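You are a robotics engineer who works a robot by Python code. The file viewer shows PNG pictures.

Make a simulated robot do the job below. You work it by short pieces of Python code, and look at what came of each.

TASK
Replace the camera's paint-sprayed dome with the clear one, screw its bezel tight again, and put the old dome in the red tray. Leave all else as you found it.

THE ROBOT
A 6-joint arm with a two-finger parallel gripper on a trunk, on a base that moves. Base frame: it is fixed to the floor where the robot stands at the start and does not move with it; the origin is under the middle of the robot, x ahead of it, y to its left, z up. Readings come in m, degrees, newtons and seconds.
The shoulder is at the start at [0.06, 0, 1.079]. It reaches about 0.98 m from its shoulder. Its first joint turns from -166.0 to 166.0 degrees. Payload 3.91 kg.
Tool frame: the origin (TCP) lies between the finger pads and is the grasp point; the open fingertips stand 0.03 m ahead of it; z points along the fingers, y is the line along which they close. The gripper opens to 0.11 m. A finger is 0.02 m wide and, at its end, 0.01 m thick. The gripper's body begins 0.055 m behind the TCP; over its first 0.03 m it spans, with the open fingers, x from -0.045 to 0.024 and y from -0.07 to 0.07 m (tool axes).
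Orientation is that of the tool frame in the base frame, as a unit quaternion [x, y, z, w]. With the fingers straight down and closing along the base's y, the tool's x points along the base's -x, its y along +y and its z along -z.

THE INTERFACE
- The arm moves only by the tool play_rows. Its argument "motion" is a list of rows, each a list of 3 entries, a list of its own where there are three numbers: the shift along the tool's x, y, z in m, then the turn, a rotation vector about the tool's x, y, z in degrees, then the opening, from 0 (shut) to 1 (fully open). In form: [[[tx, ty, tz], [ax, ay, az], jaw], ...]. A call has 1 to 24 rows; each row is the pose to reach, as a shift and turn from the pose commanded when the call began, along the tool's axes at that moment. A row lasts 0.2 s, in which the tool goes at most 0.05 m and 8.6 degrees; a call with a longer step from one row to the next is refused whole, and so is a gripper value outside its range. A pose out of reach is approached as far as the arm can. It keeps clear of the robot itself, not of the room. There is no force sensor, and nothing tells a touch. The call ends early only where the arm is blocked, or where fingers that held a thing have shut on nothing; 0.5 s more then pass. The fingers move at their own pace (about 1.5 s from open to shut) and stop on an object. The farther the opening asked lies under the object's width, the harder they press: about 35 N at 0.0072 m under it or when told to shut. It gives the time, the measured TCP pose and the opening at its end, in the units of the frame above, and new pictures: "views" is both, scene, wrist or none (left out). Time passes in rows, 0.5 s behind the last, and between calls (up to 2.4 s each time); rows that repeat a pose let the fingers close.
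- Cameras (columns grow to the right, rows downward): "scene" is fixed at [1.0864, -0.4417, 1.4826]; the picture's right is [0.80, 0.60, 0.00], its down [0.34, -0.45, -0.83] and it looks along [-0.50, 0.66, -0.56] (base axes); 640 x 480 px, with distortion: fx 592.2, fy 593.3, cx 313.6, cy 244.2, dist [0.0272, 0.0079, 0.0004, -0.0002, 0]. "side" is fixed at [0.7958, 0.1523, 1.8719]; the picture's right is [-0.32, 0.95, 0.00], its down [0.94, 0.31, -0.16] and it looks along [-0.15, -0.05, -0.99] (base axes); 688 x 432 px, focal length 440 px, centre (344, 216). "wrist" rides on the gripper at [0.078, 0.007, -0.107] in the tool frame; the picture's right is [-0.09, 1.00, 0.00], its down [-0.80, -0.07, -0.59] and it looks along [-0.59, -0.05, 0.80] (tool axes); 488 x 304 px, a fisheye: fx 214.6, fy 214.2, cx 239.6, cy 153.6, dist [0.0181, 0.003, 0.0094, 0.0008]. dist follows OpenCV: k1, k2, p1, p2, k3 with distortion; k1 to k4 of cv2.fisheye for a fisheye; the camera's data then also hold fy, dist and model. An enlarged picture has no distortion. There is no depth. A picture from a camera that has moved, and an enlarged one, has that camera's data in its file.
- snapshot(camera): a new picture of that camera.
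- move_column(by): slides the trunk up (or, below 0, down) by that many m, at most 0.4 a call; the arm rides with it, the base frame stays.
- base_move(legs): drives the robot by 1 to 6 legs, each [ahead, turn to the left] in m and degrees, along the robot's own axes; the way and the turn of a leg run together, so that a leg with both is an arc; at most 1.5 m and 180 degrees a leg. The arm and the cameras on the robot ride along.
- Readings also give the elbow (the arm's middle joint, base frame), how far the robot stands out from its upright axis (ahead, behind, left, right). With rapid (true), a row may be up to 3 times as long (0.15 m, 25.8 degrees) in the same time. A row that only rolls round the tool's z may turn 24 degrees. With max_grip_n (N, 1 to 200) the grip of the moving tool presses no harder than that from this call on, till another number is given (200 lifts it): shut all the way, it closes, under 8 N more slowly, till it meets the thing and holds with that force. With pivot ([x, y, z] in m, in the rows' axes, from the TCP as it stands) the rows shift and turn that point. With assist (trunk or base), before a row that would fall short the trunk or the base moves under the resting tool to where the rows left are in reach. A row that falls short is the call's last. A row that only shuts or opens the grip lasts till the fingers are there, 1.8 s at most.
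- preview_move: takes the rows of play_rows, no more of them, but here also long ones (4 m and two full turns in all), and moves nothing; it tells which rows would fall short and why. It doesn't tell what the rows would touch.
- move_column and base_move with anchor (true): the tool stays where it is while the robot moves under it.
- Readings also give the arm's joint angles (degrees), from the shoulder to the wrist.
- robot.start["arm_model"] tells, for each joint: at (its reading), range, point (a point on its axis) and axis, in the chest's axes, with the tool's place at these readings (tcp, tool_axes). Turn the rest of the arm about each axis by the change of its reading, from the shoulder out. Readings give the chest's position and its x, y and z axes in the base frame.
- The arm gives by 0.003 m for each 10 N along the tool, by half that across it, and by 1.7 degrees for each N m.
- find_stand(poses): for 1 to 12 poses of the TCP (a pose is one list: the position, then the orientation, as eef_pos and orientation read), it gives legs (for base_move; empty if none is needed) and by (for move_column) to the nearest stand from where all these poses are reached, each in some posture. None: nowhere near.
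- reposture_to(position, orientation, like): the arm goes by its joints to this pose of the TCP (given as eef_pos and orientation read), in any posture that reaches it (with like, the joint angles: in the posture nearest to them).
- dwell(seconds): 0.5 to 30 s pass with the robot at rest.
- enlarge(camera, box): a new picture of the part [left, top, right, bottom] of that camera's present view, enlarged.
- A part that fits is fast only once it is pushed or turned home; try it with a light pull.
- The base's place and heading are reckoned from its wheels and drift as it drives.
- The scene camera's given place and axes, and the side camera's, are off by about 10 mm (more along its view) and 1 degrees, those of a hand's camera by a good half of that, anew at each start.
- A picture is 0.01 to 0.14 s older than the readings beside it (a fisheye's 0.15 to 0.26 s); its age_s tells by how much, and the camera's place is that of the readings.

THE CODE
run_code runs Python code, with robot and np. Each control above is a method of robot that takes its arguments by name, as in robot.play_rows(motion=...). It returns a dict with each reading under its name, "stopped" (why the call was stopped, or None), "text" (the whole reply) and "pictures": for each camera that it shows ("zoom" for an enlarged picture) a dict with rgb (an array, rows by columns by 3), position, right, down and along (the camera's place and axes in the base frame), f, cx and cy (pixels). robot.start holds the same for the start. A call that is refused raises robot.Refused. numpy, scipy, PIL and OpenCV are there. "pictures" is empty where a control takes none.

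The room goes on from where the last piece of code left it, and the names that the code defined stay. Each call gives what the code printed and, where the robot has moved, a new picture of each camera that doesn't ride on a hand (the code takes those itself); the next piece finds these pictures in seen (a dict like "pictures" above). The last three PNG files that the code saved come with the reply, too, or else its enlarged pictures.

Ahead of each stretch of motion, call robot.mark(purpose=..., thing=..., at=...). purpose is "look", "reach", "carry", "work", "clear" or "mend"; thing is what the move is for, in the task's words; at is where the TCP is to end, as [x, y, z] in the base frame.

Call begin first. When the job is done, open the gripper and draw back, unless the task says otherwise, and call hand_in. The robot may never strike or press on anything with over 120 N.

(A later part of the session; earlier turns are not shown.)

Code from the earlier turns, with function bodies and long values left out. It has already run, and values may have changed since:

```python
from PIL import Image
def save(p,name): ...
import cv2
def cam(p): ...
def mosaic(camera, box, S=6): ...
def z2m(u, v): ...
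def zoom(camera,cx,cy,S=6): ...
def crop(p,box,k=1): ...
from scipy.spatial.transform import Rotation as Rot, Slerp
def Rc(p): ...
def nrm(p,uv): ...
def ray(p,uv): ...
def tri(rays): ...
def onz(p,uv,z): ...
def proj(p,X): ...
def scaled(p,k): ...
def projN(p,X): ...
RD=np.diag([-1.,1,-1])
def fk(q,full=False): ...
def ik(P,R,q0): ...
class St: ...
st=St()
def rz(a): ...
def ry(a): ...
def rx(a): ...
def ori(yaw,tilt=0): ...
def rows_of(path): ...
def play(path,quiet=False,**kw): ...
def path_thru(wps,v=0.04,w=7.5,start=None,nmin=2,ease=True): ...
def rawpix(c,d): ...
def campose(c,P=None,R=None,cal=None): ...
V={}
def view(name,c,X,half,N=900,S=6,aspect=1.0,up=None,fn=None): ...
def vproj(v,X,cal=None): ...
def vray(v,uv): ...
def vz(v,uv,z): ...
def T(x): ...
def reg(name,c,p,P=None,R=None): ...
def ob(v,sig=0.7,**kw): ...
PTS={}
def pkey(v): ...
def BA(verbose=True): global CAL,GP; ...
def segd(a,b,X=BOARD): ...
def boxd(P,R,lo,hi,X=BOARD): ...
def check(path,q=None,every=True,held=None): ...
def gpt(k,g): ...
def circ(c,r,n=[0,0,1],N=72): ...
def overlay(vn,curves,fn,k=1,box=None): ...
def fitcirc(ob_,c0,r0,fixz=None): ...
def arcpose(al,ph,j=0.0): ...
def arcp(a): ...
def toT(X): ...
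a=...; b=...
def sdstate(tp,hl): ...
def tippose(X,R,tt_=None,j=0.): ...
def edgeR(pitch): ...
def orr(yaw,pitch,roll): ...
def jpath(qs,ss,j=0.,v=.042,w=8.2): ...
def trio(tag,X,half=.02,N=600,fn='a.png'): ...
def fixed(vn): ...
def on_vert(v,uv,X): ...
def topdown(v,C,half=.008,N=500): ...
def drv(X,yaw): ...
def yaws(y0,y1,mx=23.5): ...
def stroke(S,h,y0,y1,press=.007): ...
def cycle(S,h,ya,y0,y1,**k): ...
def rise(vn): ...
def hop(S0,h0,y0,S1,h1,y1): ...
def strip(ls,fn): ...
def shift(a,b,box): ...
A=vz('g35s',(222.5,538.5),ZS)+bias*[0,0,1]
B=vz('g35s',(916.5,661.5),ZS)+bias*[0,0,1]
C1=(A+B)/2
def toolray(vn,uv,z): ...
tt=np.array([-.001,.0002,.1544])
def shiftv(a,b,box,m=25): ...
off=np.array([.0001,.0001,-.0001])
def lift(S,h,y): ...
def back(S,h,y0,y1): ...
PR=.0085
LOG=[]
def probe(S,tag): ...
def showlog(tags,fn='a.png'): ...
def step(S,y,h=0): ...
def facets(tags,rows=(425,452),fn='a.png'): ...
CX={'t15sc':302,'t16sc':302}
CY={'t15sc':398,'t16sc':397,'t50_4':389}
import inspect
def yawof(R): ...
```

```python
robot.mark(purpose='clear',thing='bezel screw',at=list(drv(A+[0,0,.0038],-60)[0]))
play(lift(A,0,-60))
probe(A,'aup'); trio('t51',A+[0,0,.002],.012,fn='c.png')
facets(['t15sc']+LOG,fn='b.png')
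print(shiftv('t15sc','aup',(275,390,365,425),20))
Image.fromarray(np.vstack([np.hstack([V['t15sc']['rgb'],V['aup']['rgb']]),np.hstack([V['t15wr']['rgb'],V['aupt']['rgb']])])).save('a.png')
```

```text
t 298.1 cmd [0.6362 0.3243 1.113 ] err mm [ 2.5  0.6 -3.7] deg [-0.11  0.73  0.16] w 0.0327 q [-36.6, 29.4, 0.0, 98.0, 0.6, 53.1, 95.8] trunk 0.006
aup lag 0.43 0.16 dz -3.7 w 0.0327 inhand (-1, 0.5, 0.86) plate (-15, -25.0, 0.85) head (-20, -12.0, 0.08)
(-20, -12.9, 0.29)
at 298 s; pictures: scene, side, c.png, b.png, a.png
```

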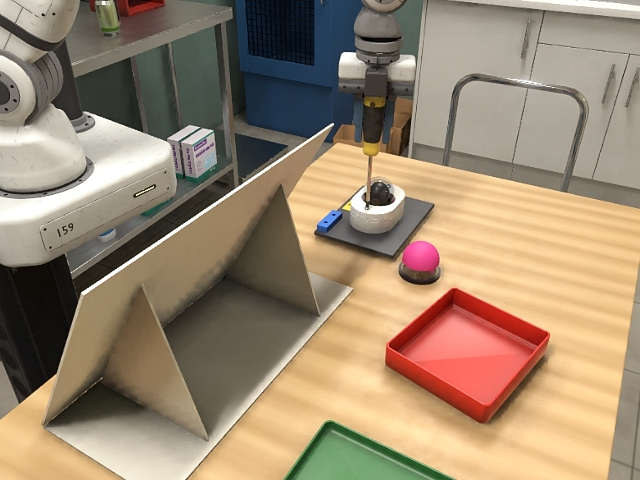

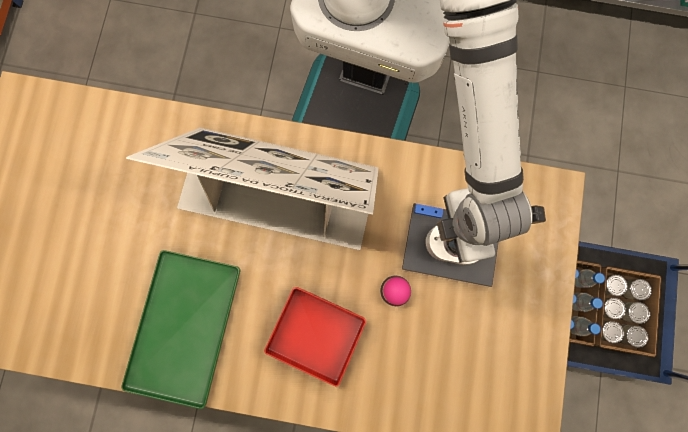

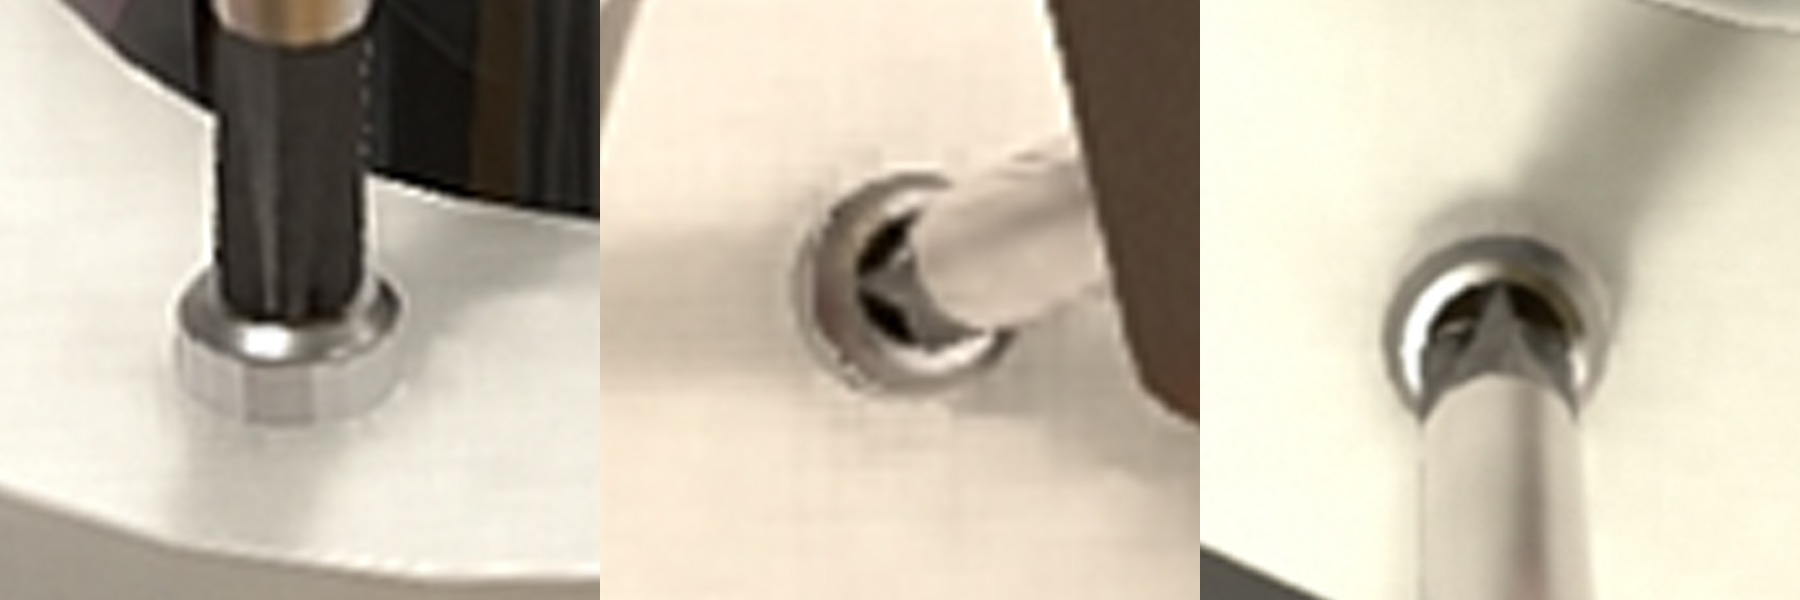

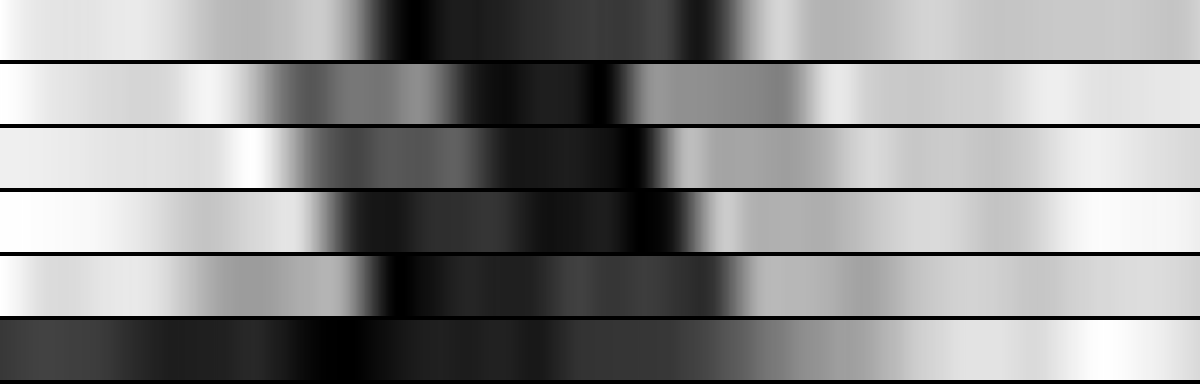

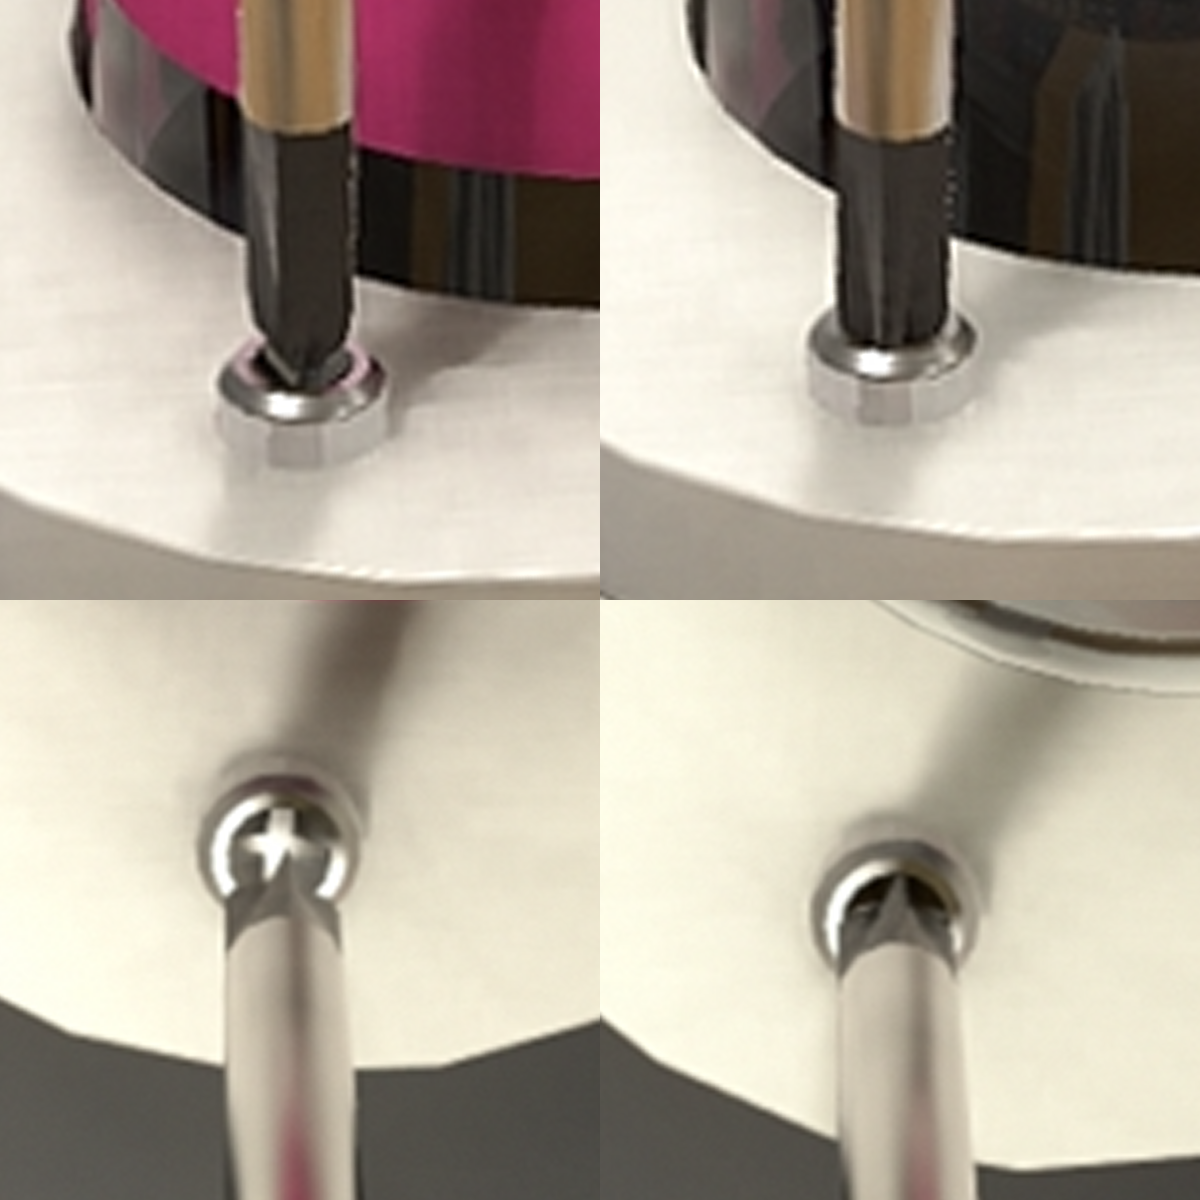

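```python
def rewarp(t,ref='t15sc'):
    a=V[ref]; b=V[t]
    Ka=np.array([[a['f'],0,a['cx']-.5],[0,a['f'],a['cy']-.5],[0,0,1]]); Kb=np.array([[b['f'],0,b['cx']-.5],[0,b['f'],b['cy']-.5],[0,0,1]])
    H=Kb@b['Rv'].T@a['Rv']@np.linalg.inv(Ka)
    im=cv2.warpPerspective(b['rgb'],H,a['rgb'].shape[1::-1],flags=cv2.INTER_CUBIC|cv2.WARP_INVERSE_MAP)
    V['_'+t]=dict(a,rgb=im); return '_'+t
ims=[]
for t in ['t14sc','t15sc','t16sc','t17sc','t18sc','t19sc','t20sc','t50_2','t50_3','t50_4','a-15','a-60']:
    k=rewarp(t); print(t,shiftv('t15sc',k,(275,390,365,425),60),shiftv('t16sc',k,(275,390,365,425),60) , 'bezel',shiftv('t15sc',k,(100,520,500,585),12))
    ims.append(V[k]['rgb'][230:500,190:420])
Image.fromarray(np.vstack([np.hstack(ims[:6]),np.hstack(ims[6:])])).save('a.png')
```

```text
t14sc (-1, -1.4, 0.81) (-1, -0.4, 0.81) bezel (8, 2.3, 0.95)
t15sc (0, -0.0, 1.0) (0, 0.5, 0.99) bezel (0, 0.0, 1.0)
t16sc (0, -0.5, 0.99) (0, -0.0, 1.0) bezel (1, -0.2, 1.0)
t17sc (0, -9.6, 0.98) (0, -9.0, 0.98) bezel (2, -0.1, 1.0)
t18sc (0, -9.7, 0.9) (0, -9.2, 0.91) bezel (0, -0.4, 0.99)
t19sc (-1, -19.6, 0.9) (0, -18.8, 0.91) bezel (2, -0.3, 1.0)
t20sc (-1, -29.2, 0.9) (0, -28.4, 0.9) bezel (2, -0.3, 0.99)
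t50_2 (-32, -32.7, 0.93) (-32, -32.0, 0.93) bezel (-12, -4.9, 0.99)
t50_3 (-32, -23.0, 0.94) (-31, -22.3, 0.94) bezel (-12, -4.9, 0.99)
t50_4 (-32, -13.2, 0.91) (-32, -12.6, 0.91) bezel (-12, -4.9, 0.98)
a-15 (-32, -6.9, 0.97) (-32, -6.2, 0.96) bezel (-12, -4.4, 0.98)
a-60 (-32, -6.6, 0.96) (-32, -5.9, 0.95) bezel (-12, -4.1, 0.98)
at 298 s; pictures: a.png
```

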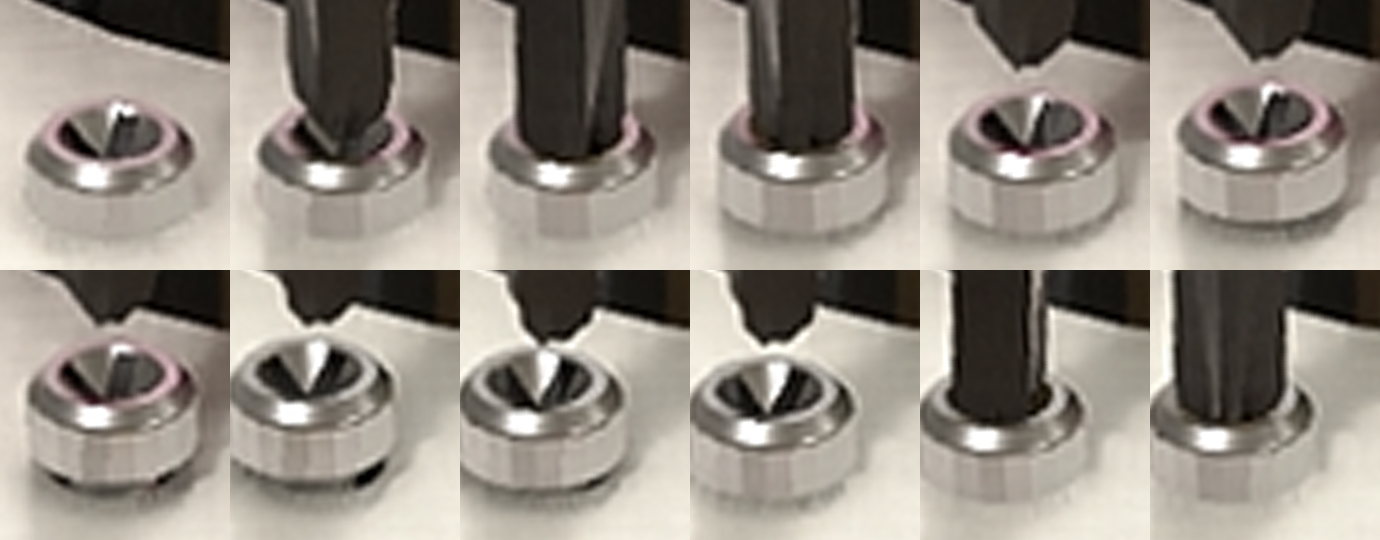

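```python
robot.mark(purpose='mend',thing='screwdriver bound in the bezel screw',at=list(drv(A+[0,0,.001],-57.7)[0]))
play([drv(A+[0,0,-.001],-59.5),drv(A+[0,0,-.0035],-58.5),drv(A+[0,0,-.002],-57.7),drv(A+[0,0,.0015],-57.7)])
probe(A,'aup2'); trio('t52',A+[0,0,.002],.012,fn='c.png')
```

```text
t 299.3 cmd [0.6362 0.3242 1.1107] err mm [ 2.  -0.8 -0.4] deg [ 0.11  0.2  -0.35] w 0.0327 q [-36.5, 29.1, 0.0, 98.3, 0.2, 52.6, 94.2] trunk 0.006
aup2 lag -0.13 -0.35 dz -0.3 w 0.0327 inhand (0, 0.7, 0.71) plate (-11, -5.7, 1.0) head (-16, -3.0, 0.97)
at 299 s; pictures: scene, side, c.png
```

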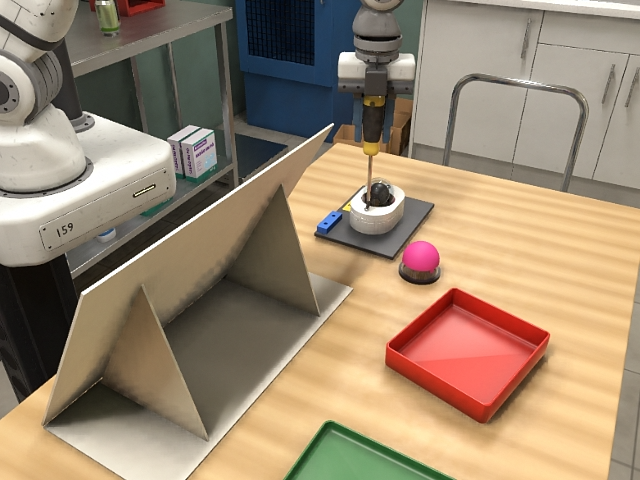

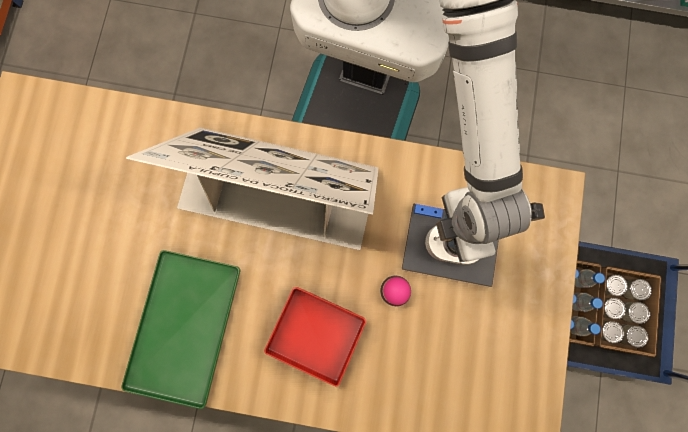

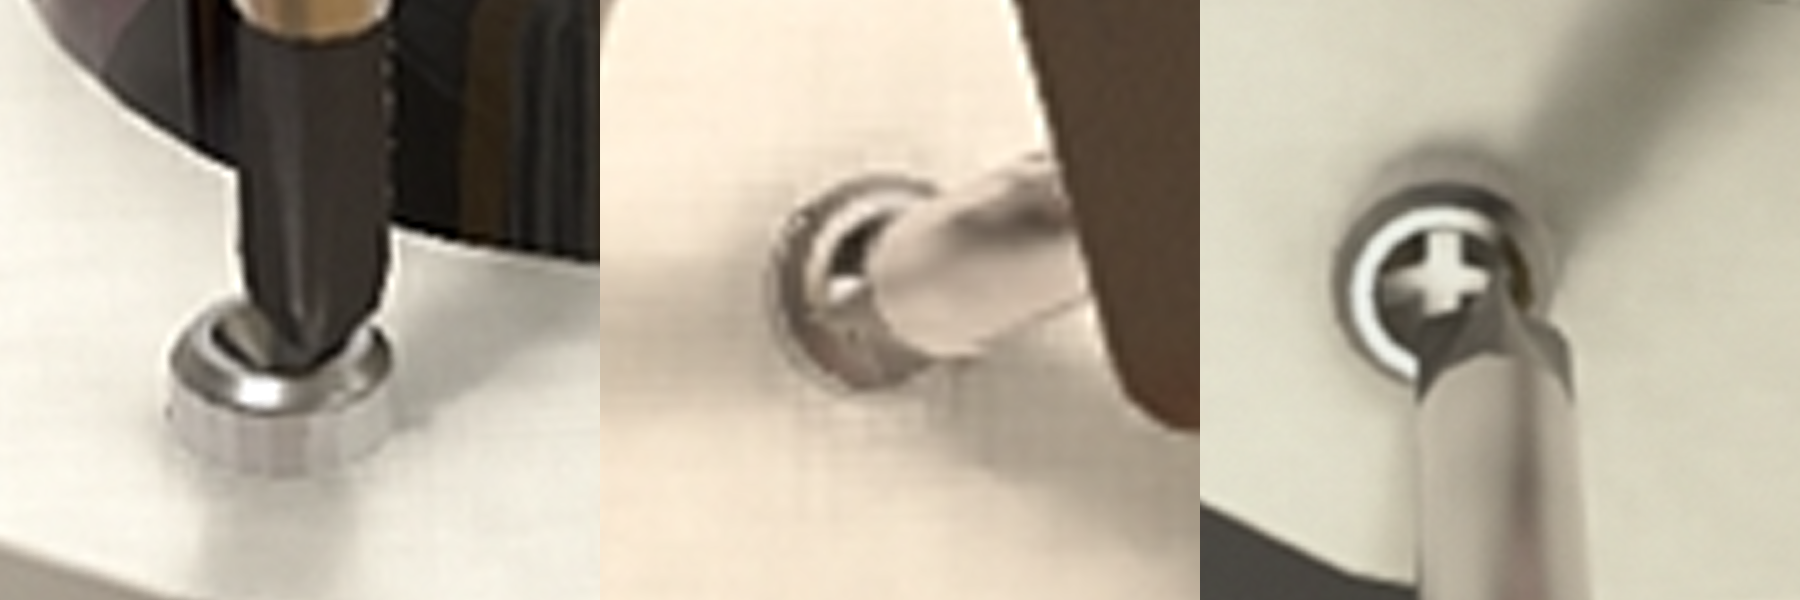

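```python
print(PTS)
def moved(tag,X,sh,c):
    p=np.array(vproj(V[tag],X)).ravel()[:2]
    return vz(V[tag],p+np.array(sh),X[2])-vz(V[tag],p,X[2])
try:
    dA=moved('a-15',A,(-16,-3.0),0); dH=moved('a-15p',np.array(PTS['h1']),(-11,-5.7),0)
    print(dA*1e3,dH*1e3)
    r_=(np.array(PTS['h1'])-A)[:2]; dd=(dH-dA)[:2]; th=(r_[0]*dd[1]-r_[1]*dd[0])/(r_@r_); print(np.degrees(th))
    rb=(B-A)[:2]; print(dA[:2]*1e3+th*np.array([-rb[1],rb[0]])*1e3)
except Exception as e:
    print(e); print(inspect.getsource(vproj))
trio('t53',B+[0,0,.0],.012,fn='c.png')
for k in ['t47_4','t46sc']:
    print(k,V[k]['c'],V[k]['rgb'].shape)
view('bnow','scene',B+[0,0,.004],.016,N=600,up=[0,0,1]); k=rewarp('t47_4','bnow')
Image.fromarray(np.hstack([V[k]['rgb'],V['bnow']['rgb']])).save('a.png'); print(shiftv(k,'bnow',(240,340,380,440),25))
```

```text
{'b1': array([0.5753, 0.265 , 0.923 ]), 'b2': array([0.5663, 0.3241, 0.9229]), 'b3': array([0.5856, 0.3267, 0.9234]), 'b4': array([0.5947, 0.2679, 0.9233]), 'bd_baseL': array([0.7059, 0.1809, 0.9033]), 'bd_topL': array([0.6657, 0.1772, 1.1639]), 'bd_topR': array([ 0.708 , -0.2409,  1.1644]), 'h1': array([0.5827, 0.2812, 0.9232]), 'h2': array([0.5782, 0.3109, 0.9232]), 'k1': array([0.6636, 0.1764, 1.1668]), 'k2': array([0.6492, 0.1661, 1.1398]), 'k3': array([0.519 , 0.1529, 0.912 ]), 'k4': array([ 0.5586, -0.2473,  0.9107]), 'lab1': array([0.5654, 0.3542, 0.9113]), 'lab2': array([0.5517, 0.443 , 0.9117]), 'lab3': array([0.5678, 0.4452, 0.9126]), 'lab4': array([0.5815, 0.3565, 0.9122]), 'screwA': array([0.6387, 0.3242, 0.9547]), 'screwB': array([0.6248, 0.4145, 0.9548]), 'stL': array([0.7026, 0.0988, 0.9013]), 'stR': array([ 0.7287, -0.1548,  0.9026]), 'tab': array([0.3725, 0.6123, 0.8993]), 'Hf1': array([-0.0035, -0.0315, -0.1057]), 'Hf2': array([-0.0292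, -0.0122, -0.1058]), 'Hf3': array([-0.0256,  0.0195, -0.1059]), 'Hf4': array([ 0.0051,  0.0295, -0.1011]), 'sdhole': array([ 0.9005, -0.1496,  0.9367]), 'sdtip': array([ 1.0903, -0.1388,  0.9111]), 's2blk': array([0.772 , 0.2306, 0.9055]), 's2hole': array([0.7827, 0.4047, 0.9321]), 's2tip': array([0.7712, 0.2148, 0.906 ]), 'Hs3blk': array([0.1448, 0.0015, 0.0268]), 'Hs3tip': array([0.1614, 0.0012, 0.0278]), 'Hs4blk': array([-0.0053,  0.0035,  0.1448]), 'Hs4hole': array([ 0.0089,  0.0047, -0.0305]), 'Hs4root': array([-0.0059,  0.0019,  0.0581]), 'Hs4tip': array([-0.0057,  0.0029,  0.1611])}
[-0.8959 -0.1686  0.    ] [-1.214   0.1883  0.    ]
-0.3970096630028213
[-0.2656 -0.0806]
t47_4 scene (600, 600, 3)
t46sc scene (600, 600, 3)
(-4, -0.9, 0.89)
at 299 s; pictures: c.png, a.png
```

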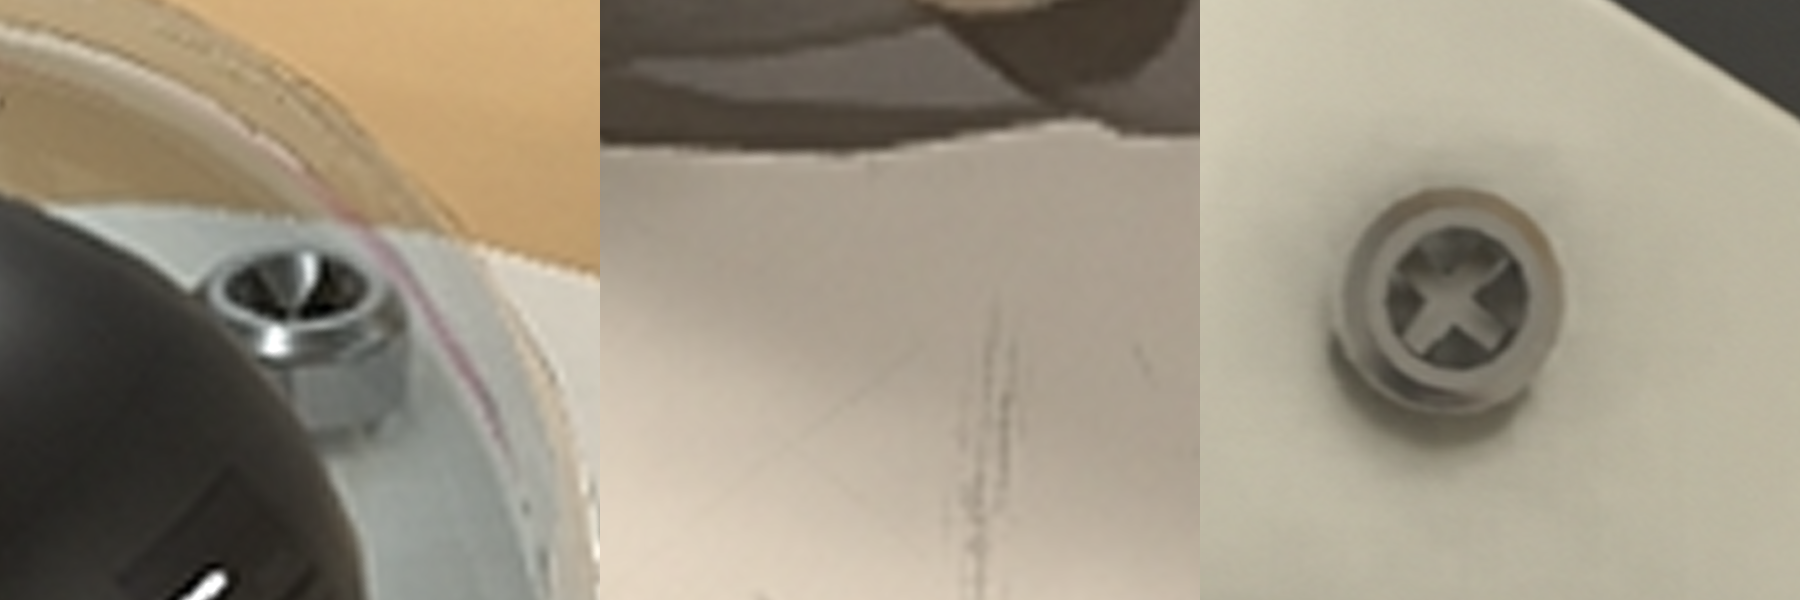

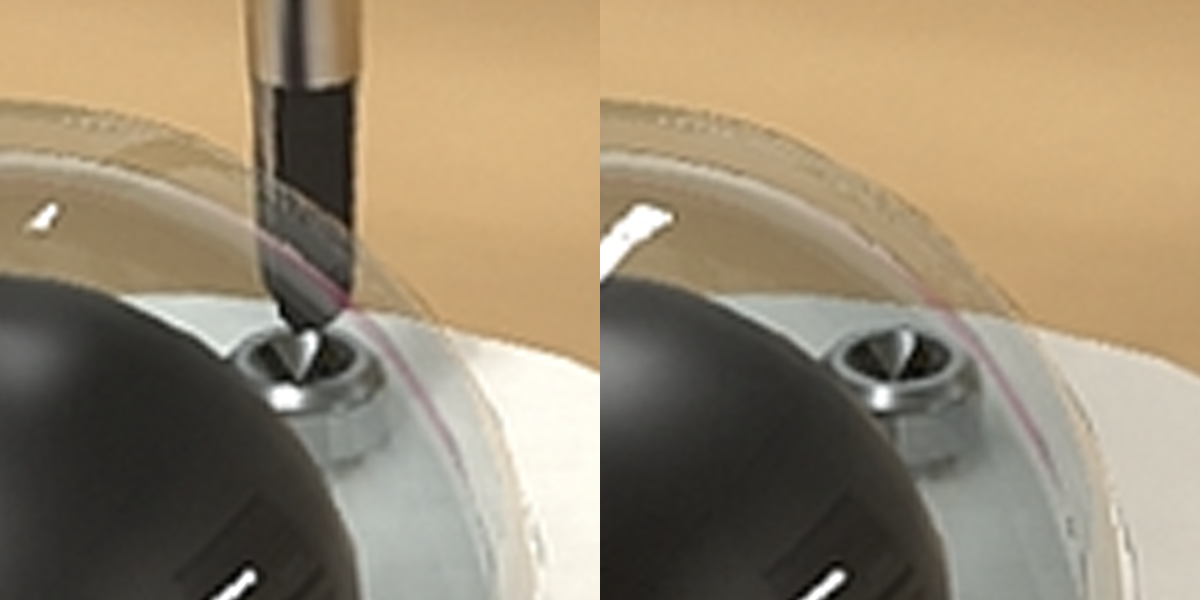

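```python
A_old=A.copy(); A=A+dA; B=B+np.array([-.00027,-.00008,0]); hB=.0004
pth=hop(A_old,.0015,-57.7,B,hB+.005,190)+[drv(B+[0,0,hB+.003],190)]
for P,R,j in pth: print(np.round(P+R@tt+off,4),end=' ')
check(pth,every=False)
robot.mark(purpose='reach',thing='second bezel screw',at=list(pth[-1][0]))
play(pth,rapid=True)
trio('t54',B+[0,0,.002],.012,fn='c.png')
```

```text
[0.637  0.3236 0.9708] [0.637  0.3236 0.9831] [0.6368 0.325  0.9931] [0.635  0.3373 1.0011] [0.6329 0.352  1.005 ] [0.6305 0.369  1.0067] [0.6281 0.386  1.005 ] [0.626  0.4008 1.0012] [0.6242 0.4131 0.9932] [0.624  0.4145 0.9806] [0.624  0.4145 0.9654] [0.624  0.4145 0.9601] [0.624  0.4145 0.9581] n 13 min clear [0.224 0.162 0.404 0.065 1.   ] ik 0.0 qmin [ -44.   26.   85.   -0.   54. -146.] qmax [-37.  35.  98.   0.  62.  82.]
t 302.3 cmd [0.6249 0.4147 1.1126] err mm [ 0.9  1.5 -0.9] deg [-0.1  -0.12 -0.24] w 0.0327 q [-44.5, 35.2, 0.0, 87.2, -0.2, 57.5, -145.2] trunk 0.006
at 302 s; pictures: scene, side, c.png
```

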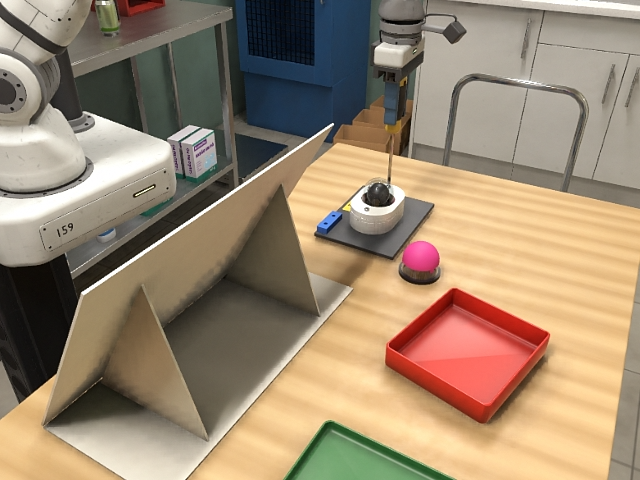

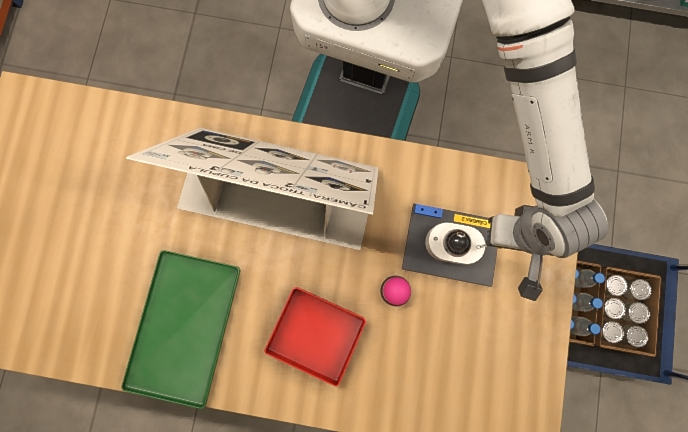

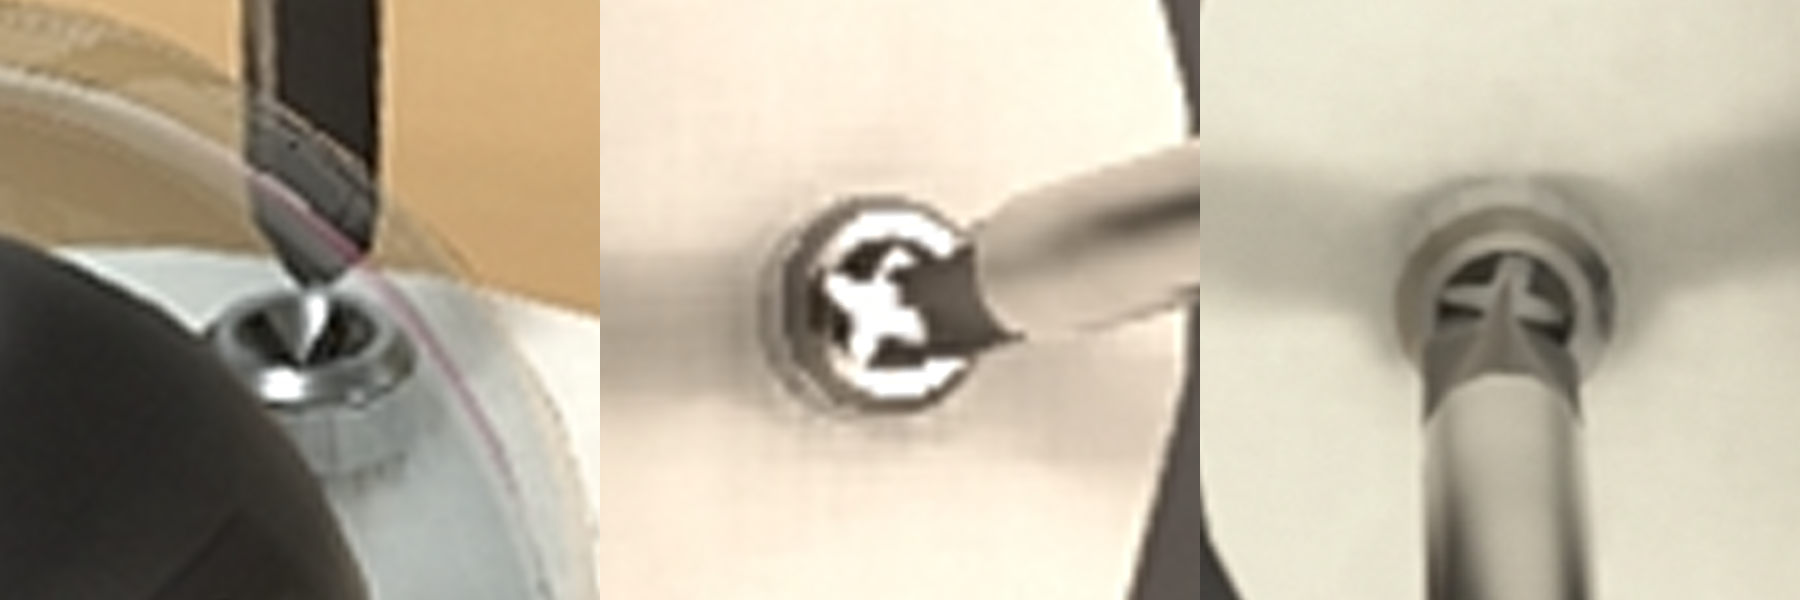

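```python
LOG=[]
robot.mark(purpose='work',thing='second bezel screw',at=list(drv(B+[0,0,-PR],70)[0]))
play(stroke(B,hB,190,70,press=PR),quiet=True)
probe(B,'b70'); print(shiftv('bnow','b70',(285,385,390,440),20))
showlog(LOG)
```

```text
b70 lag 0.13 0.05 dz 5.5 w 0.0327 inhand (0, 0.0, 1.0) plate (0, 0.0, 1.0) head (0, 0.0, 1.0)
(6, 5.6, 0.78)
at 304 s; pictures: scene, side, a.png
```

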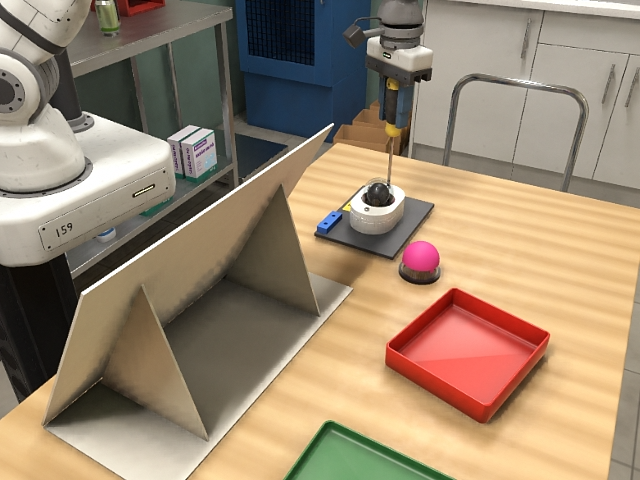

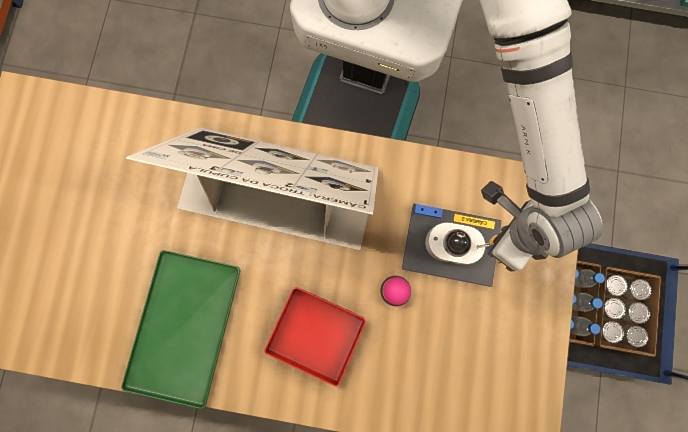

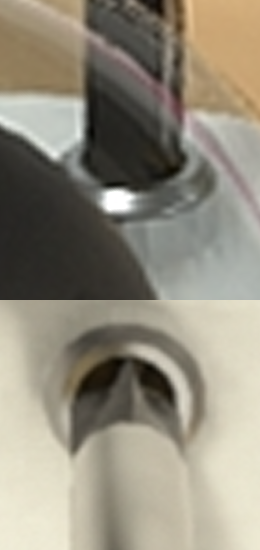

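```python
def lagnow():
    P,R=fk(st.q); a=np.degrees(Rot.from_matrix(R@st.R.T).as_rotvec())[2]; b=np.degrees(Rot.from_matrix(Rot.from_quat(st.r['orientation']).as_matrix()@st.R.T).as_rotvec())[2]
    return (a+b+.15)/2
y=70
while y>-25:
    L=lagnow()
    if L>=.95: break
    d=46 if L<.3 else int(np.clip((1.2-L)/.0145,12,40))
    play([drv(B+[0,0,-PR],a) for a in yaws(y,y-d)],quiet=True); y-=d
    probe(B,'b%d'%y)
showlog(LOG[-4:]); print(y)
```

```text
b24 lag 0.08 -0.1 dz 5.6 w 0.0327 inhand (0, -0.7, 0.62) plate (0, 0.0, 1.0) head (-1, 1.3, 0.98)
b-22 lag 0.67 0.57 dz 5.5 w 0.0327 inhand (0, -0.5, 0.78) plate (0, -0.0, 1.0) head (0, 2.0, 0.96)
b-56 lag 1.53 1.38 dz 5.6 w 0.0327 inhand (1, 0.7, 0.83) plate (0, -0.0, 1.0) head (0, 2.1, 0.97)
-56
at 307 s; pictures: scene, side, a.png
```

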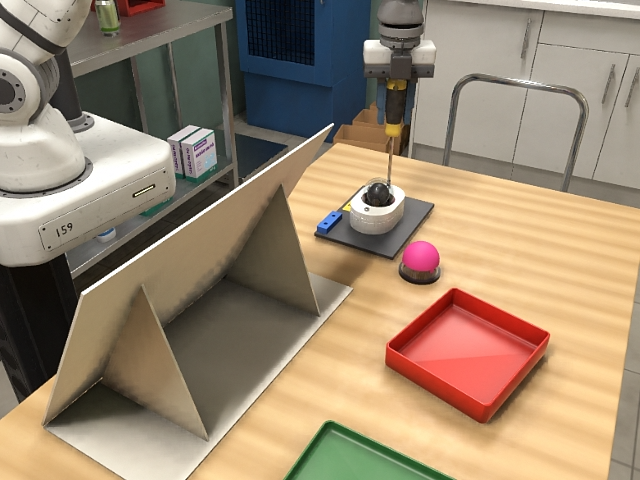

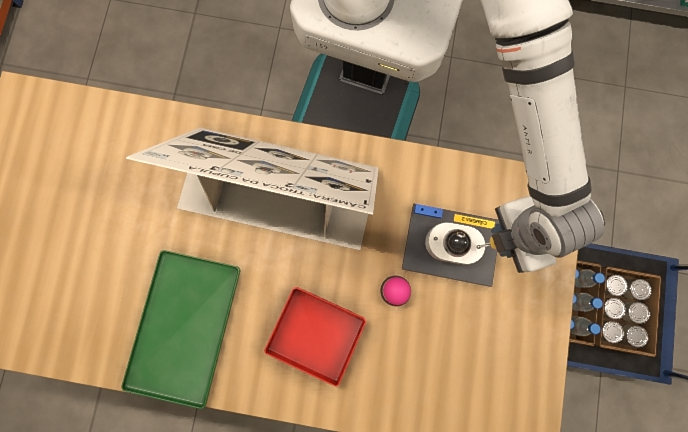

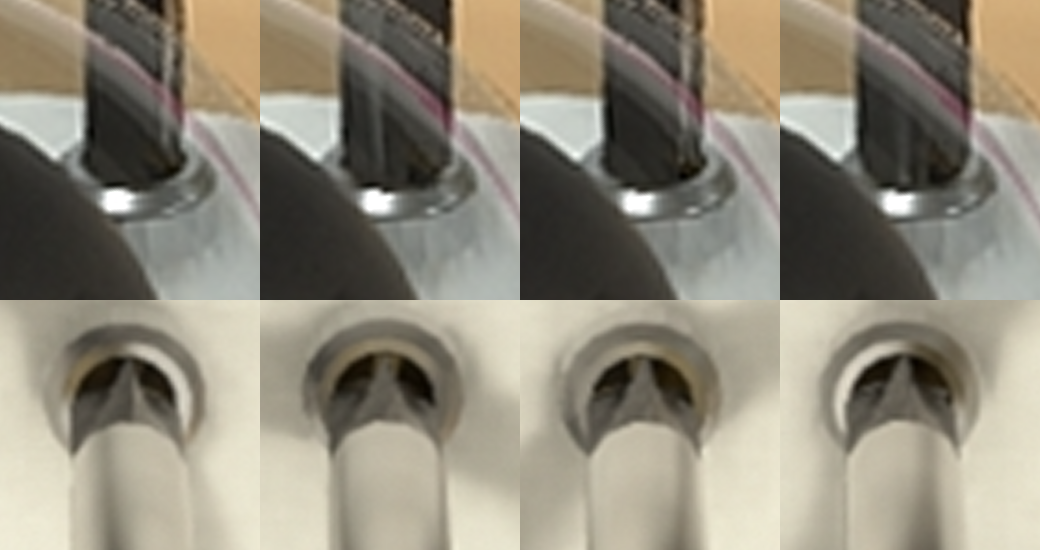

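```python
for k in ['hs','hc','t14sc','t14si','t15si','t18si','ref_s','ref_c','g25c','g14c']:
    v=V[k]; print(k,v['c'],v['rgb'].shape,round(v['f']), np.round(vz(v,(v['cx'],v['cy']),.95),4))
def again(ref,name):
    v=V[ref]; X=vz(v,(v['cx'],v['cy']),.95); o,_=campose(v['c']); D=np.linalg.norm(X-o); H,W=v['rgb'].shape[:2]
    view(name,v['c'],X,W/2/v['f']*D*1.02,N=W,aspect=H/W,up=[0,0,1] if v['c']=='scene' else None); return rewarp(name,ref)
a=again('hs','hs2'); b=again('hc','hc2')
Image.fromarray(np.hstack([V['hs']['rgb'],V[a]['rgb']])).save('a.png'); Image.fromarray(np.hstack([V['hc']['rgb'],V[b]['rgb']])).save('b.png')
a=again('t14si','t14si2'); b=again('t14sc','t14sc2')
Image.fromarray(np.vstack([np.hstack([V['t14si']['rgb'],V[a]['rgb']]),np.hstack([V['t14sc']['rgb'],V[b]['rgb']])])).save('c.png')
```

```text
Traceback (most recent call last):
  File "code98", line 2, in <module>
    v=V[k]; print(k,v['c'],v['rgb'].shape,round(v['f']), np.round(vz(v,(v['cx'],v['cy']),.95),4))
                           ^^^^^^^^^^^^^^
AttributeError: 'NoneType' object has no attribute 'shape'
at 307 s; pictures: none, as the robot has not moved
```

```python
for k,v in V.items():
    if v['rgb'] is not None and v['c']!='wrist' and not k.startswith('_'):
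        X=vz(v,(v['cx'],v['cy']),.95)
        if np.linalg.norm(X[:2]-C1[:2])<.1 and list(V).index(k)<list(V).index('w34'): print(k,v['c'],v['rgb'].shape,round(v['f']), np.round(X,4))
def again(ref,name):
    v=V[ref]; X=vz(v,(v['cx'],v['cy']),.95); o,_=campose(v['c']); D=np.linalg.norm(X-o); H,W=v['rgb'].shape[:2]
    view(name,v['c'],X,W/2/v['f']*D*1.02,N=W,aspect=H/W,up=[0,0,1] if v['c']=='scene' else None); return rewarp(name,ref)
a=again('t14si','t14si2'); b=again('t14sc','t14sc2')
Image.fromarray(np.vstack([np.hstack([V['t14si']['rgb'],V[a]['rgb']]),np.hstack([V['t14sc']['rgb'],V[b]['rgb']])])).save('c.png')
```

```text
g9s2 side (900, 900, 3) 2810 [0.6639 0.3152 0.95  ]
t14sc scene (600, 600, 3) 15290 [0.6274 0.3432 0.95  ]
t14si side (600, 600, 3) 14095 [0.6366 0.3263 0.95  ]
t15sc scene (600, 600, 3) 19158 [0.6312 0.3369 0.95  ]
t15si side (600, 600, 3) 17697 [0.6373 0.3257 0.95  ]
t16sc scene (600, 600, 3) 19158 [0.6312 0.3369 0.95  ]
t16si side (600, 600, 3) 17697 [0.6373 0.3257 0.95  ]
t17sc scene (600, 600, 3) 19158 [0.6312 0.3369 0.95  ]
t17si side (600, 600, 3) 17697 [0.6373 0.3257 0.95  ]
t18sc scene (600, 600, 3) 19158 [0.6312 0.3369 0.95  ]
t18si side (600, 600, 3) 17697 [0.6373 0.3257 0.95  ]
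t19sc scene (600, 600, 3) 19158 [0.6312 0.3369 0.95  ]
t19si side (600, 600, 3) 17697 [0.6373 0.3257 0.95  ]
t20sc scene (600, 600, 3) 19158 [0.6312 0.3369 0.95  ]
t20si side (600, 600, 3) 17697 [0.6373 0.3257 0.95  ]
t21sc scene (600, 600, 3) 19158 [0.6312 0.3369 0.95  ]
t21si side (600, 600, 3) 17697 [0.6373 0.3257 0.95  ]
t22sc scene (600, 600, 3) 19158 [0.6312 0.3369 0.95  ]
t22si side (600, 600, 3) 17697 [0.6373 0.3257 0.95  ]
t23sc scene (600, 600, 3) 19158 [0.6312 0.3369 0.95  ]
t23si side (600, 600, 3) 17697 [0.6373 0.3257 0.95  ]
t24_0sc scene (600, 600, 3) 19158 [0.6312 0.3369 0.95  ]
t24_0si side (600, 600, 3) 17697 [0.6373 0.3257 0.95  ]
t24_1sc scene (600, 600, 3) 19158 [0.6312 0.3369 0.95  ]
t24_1si side (600, 600, 3) 17697 [0.6373 0.3257 0.95  ]
t25sc scene (600, 600, 3) 20553 [0.6168 0.429  0.95  ]
t25si side (600, 600, 3) 18105 [0.6232 0.417  0.95  ]
g25c scene (800, 800, 3) 7258 [0.6017 0.4566 0.95  ]
t26sc scene (600, 600, 3) 20553 [0.6168 0.429  0.95  ]
t26si side (600, 600, 3) 18105 [0.6232 0.417  0.95  ]
g27c scene (1100, 1100, 3) 8995 [0.632 0.369 0.95 ]
ref_s side (1200, 1200, 3) 7660 [0.631  0.3704 0.95  ]
ref_c scene (1100, 1100, 3) 8995 [0.632 0.369 0.95 ]
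g29c scene (1100, 1100, 3) 7778 [0.6276 0.3767 0.95  ]
g30c scene (1100, 1100, 3) 7778 [0.6276 0.3767 0.95  ]
g31d scene (1100, 1100, 3) 8995 [0.632 0.369 0.95 ]
g32c scene (1100, 1100, 3) 7778 [0.6276 0.3767 0.95  ]
g32s side (1200, 1200, 3) 7660 [0.631  0.3704 0.95  ]
g33c scene (979, 1400, 3) 5400 [0.7073 0.3059 0.95  ]
at 307 s; pictures: c.png
```

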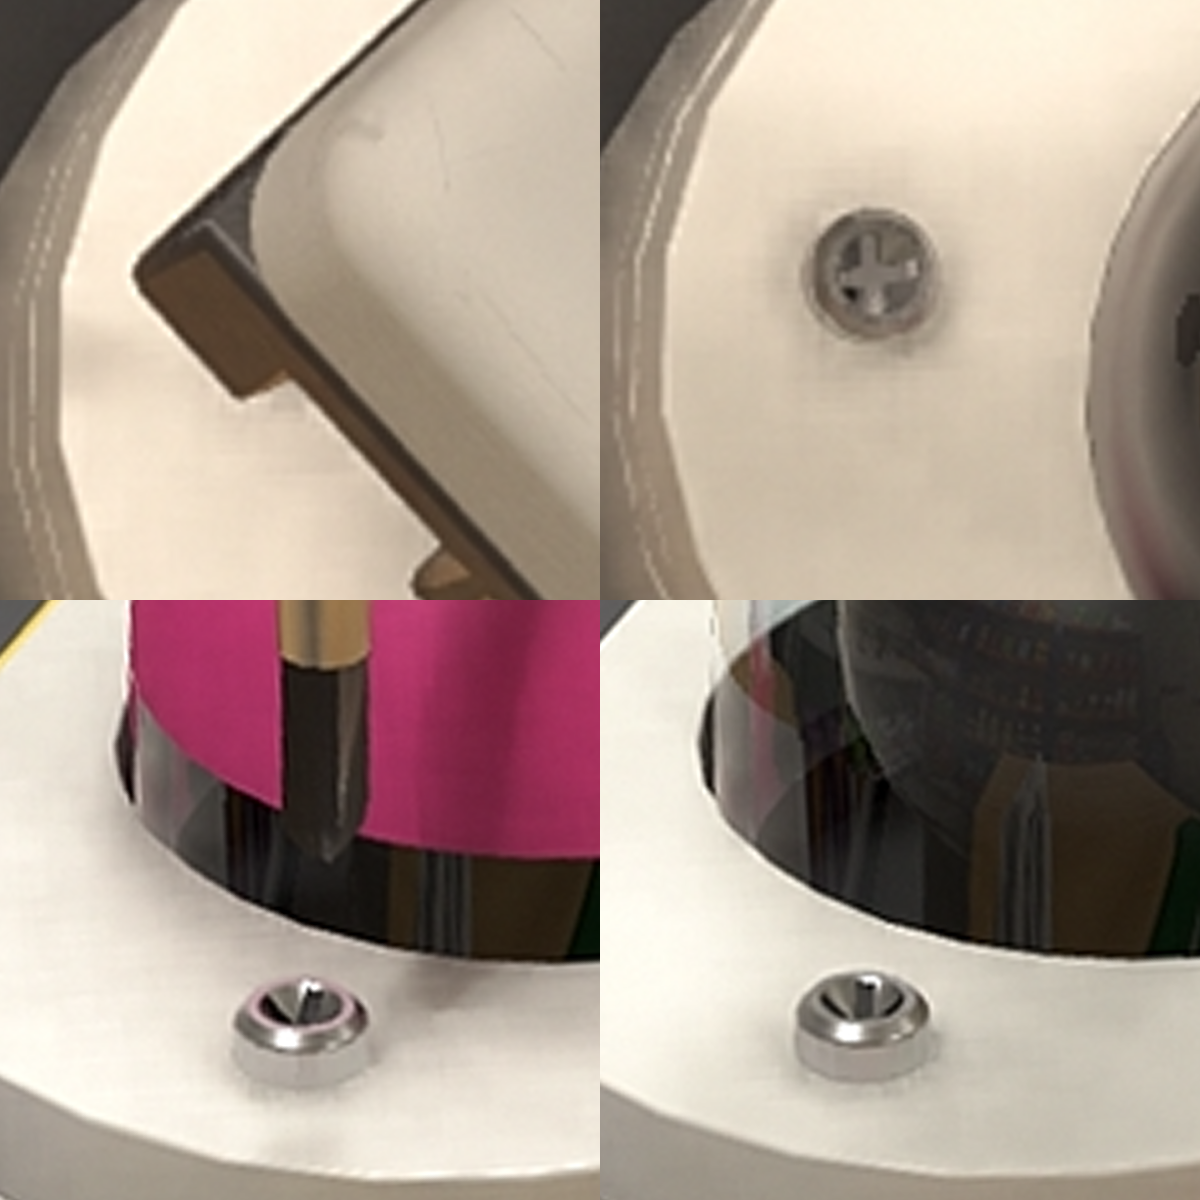

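```python
a=again('ref_s','ref_s2'); b=again('ref_c','ref_c2'); c=again('t18si','t18si2')
Image.fromarray(np.hstack([V['ref_s']['rgb'],V[a]['rgb']])).resize((1800,900)).save('a.png'); Image.fromarray(np.hstack([V['ref_c']['rgb'],V[b]['rgb']])).resize((1800,900)).save('b.png')
Image.fromarray(np.hstack([V['t18si']['rgb'],V['t17si']['rgb'],V[c]['rgb']])).save('c.png')
```

```text
at 307 s; pictures: a.png, b.png, c.png
```

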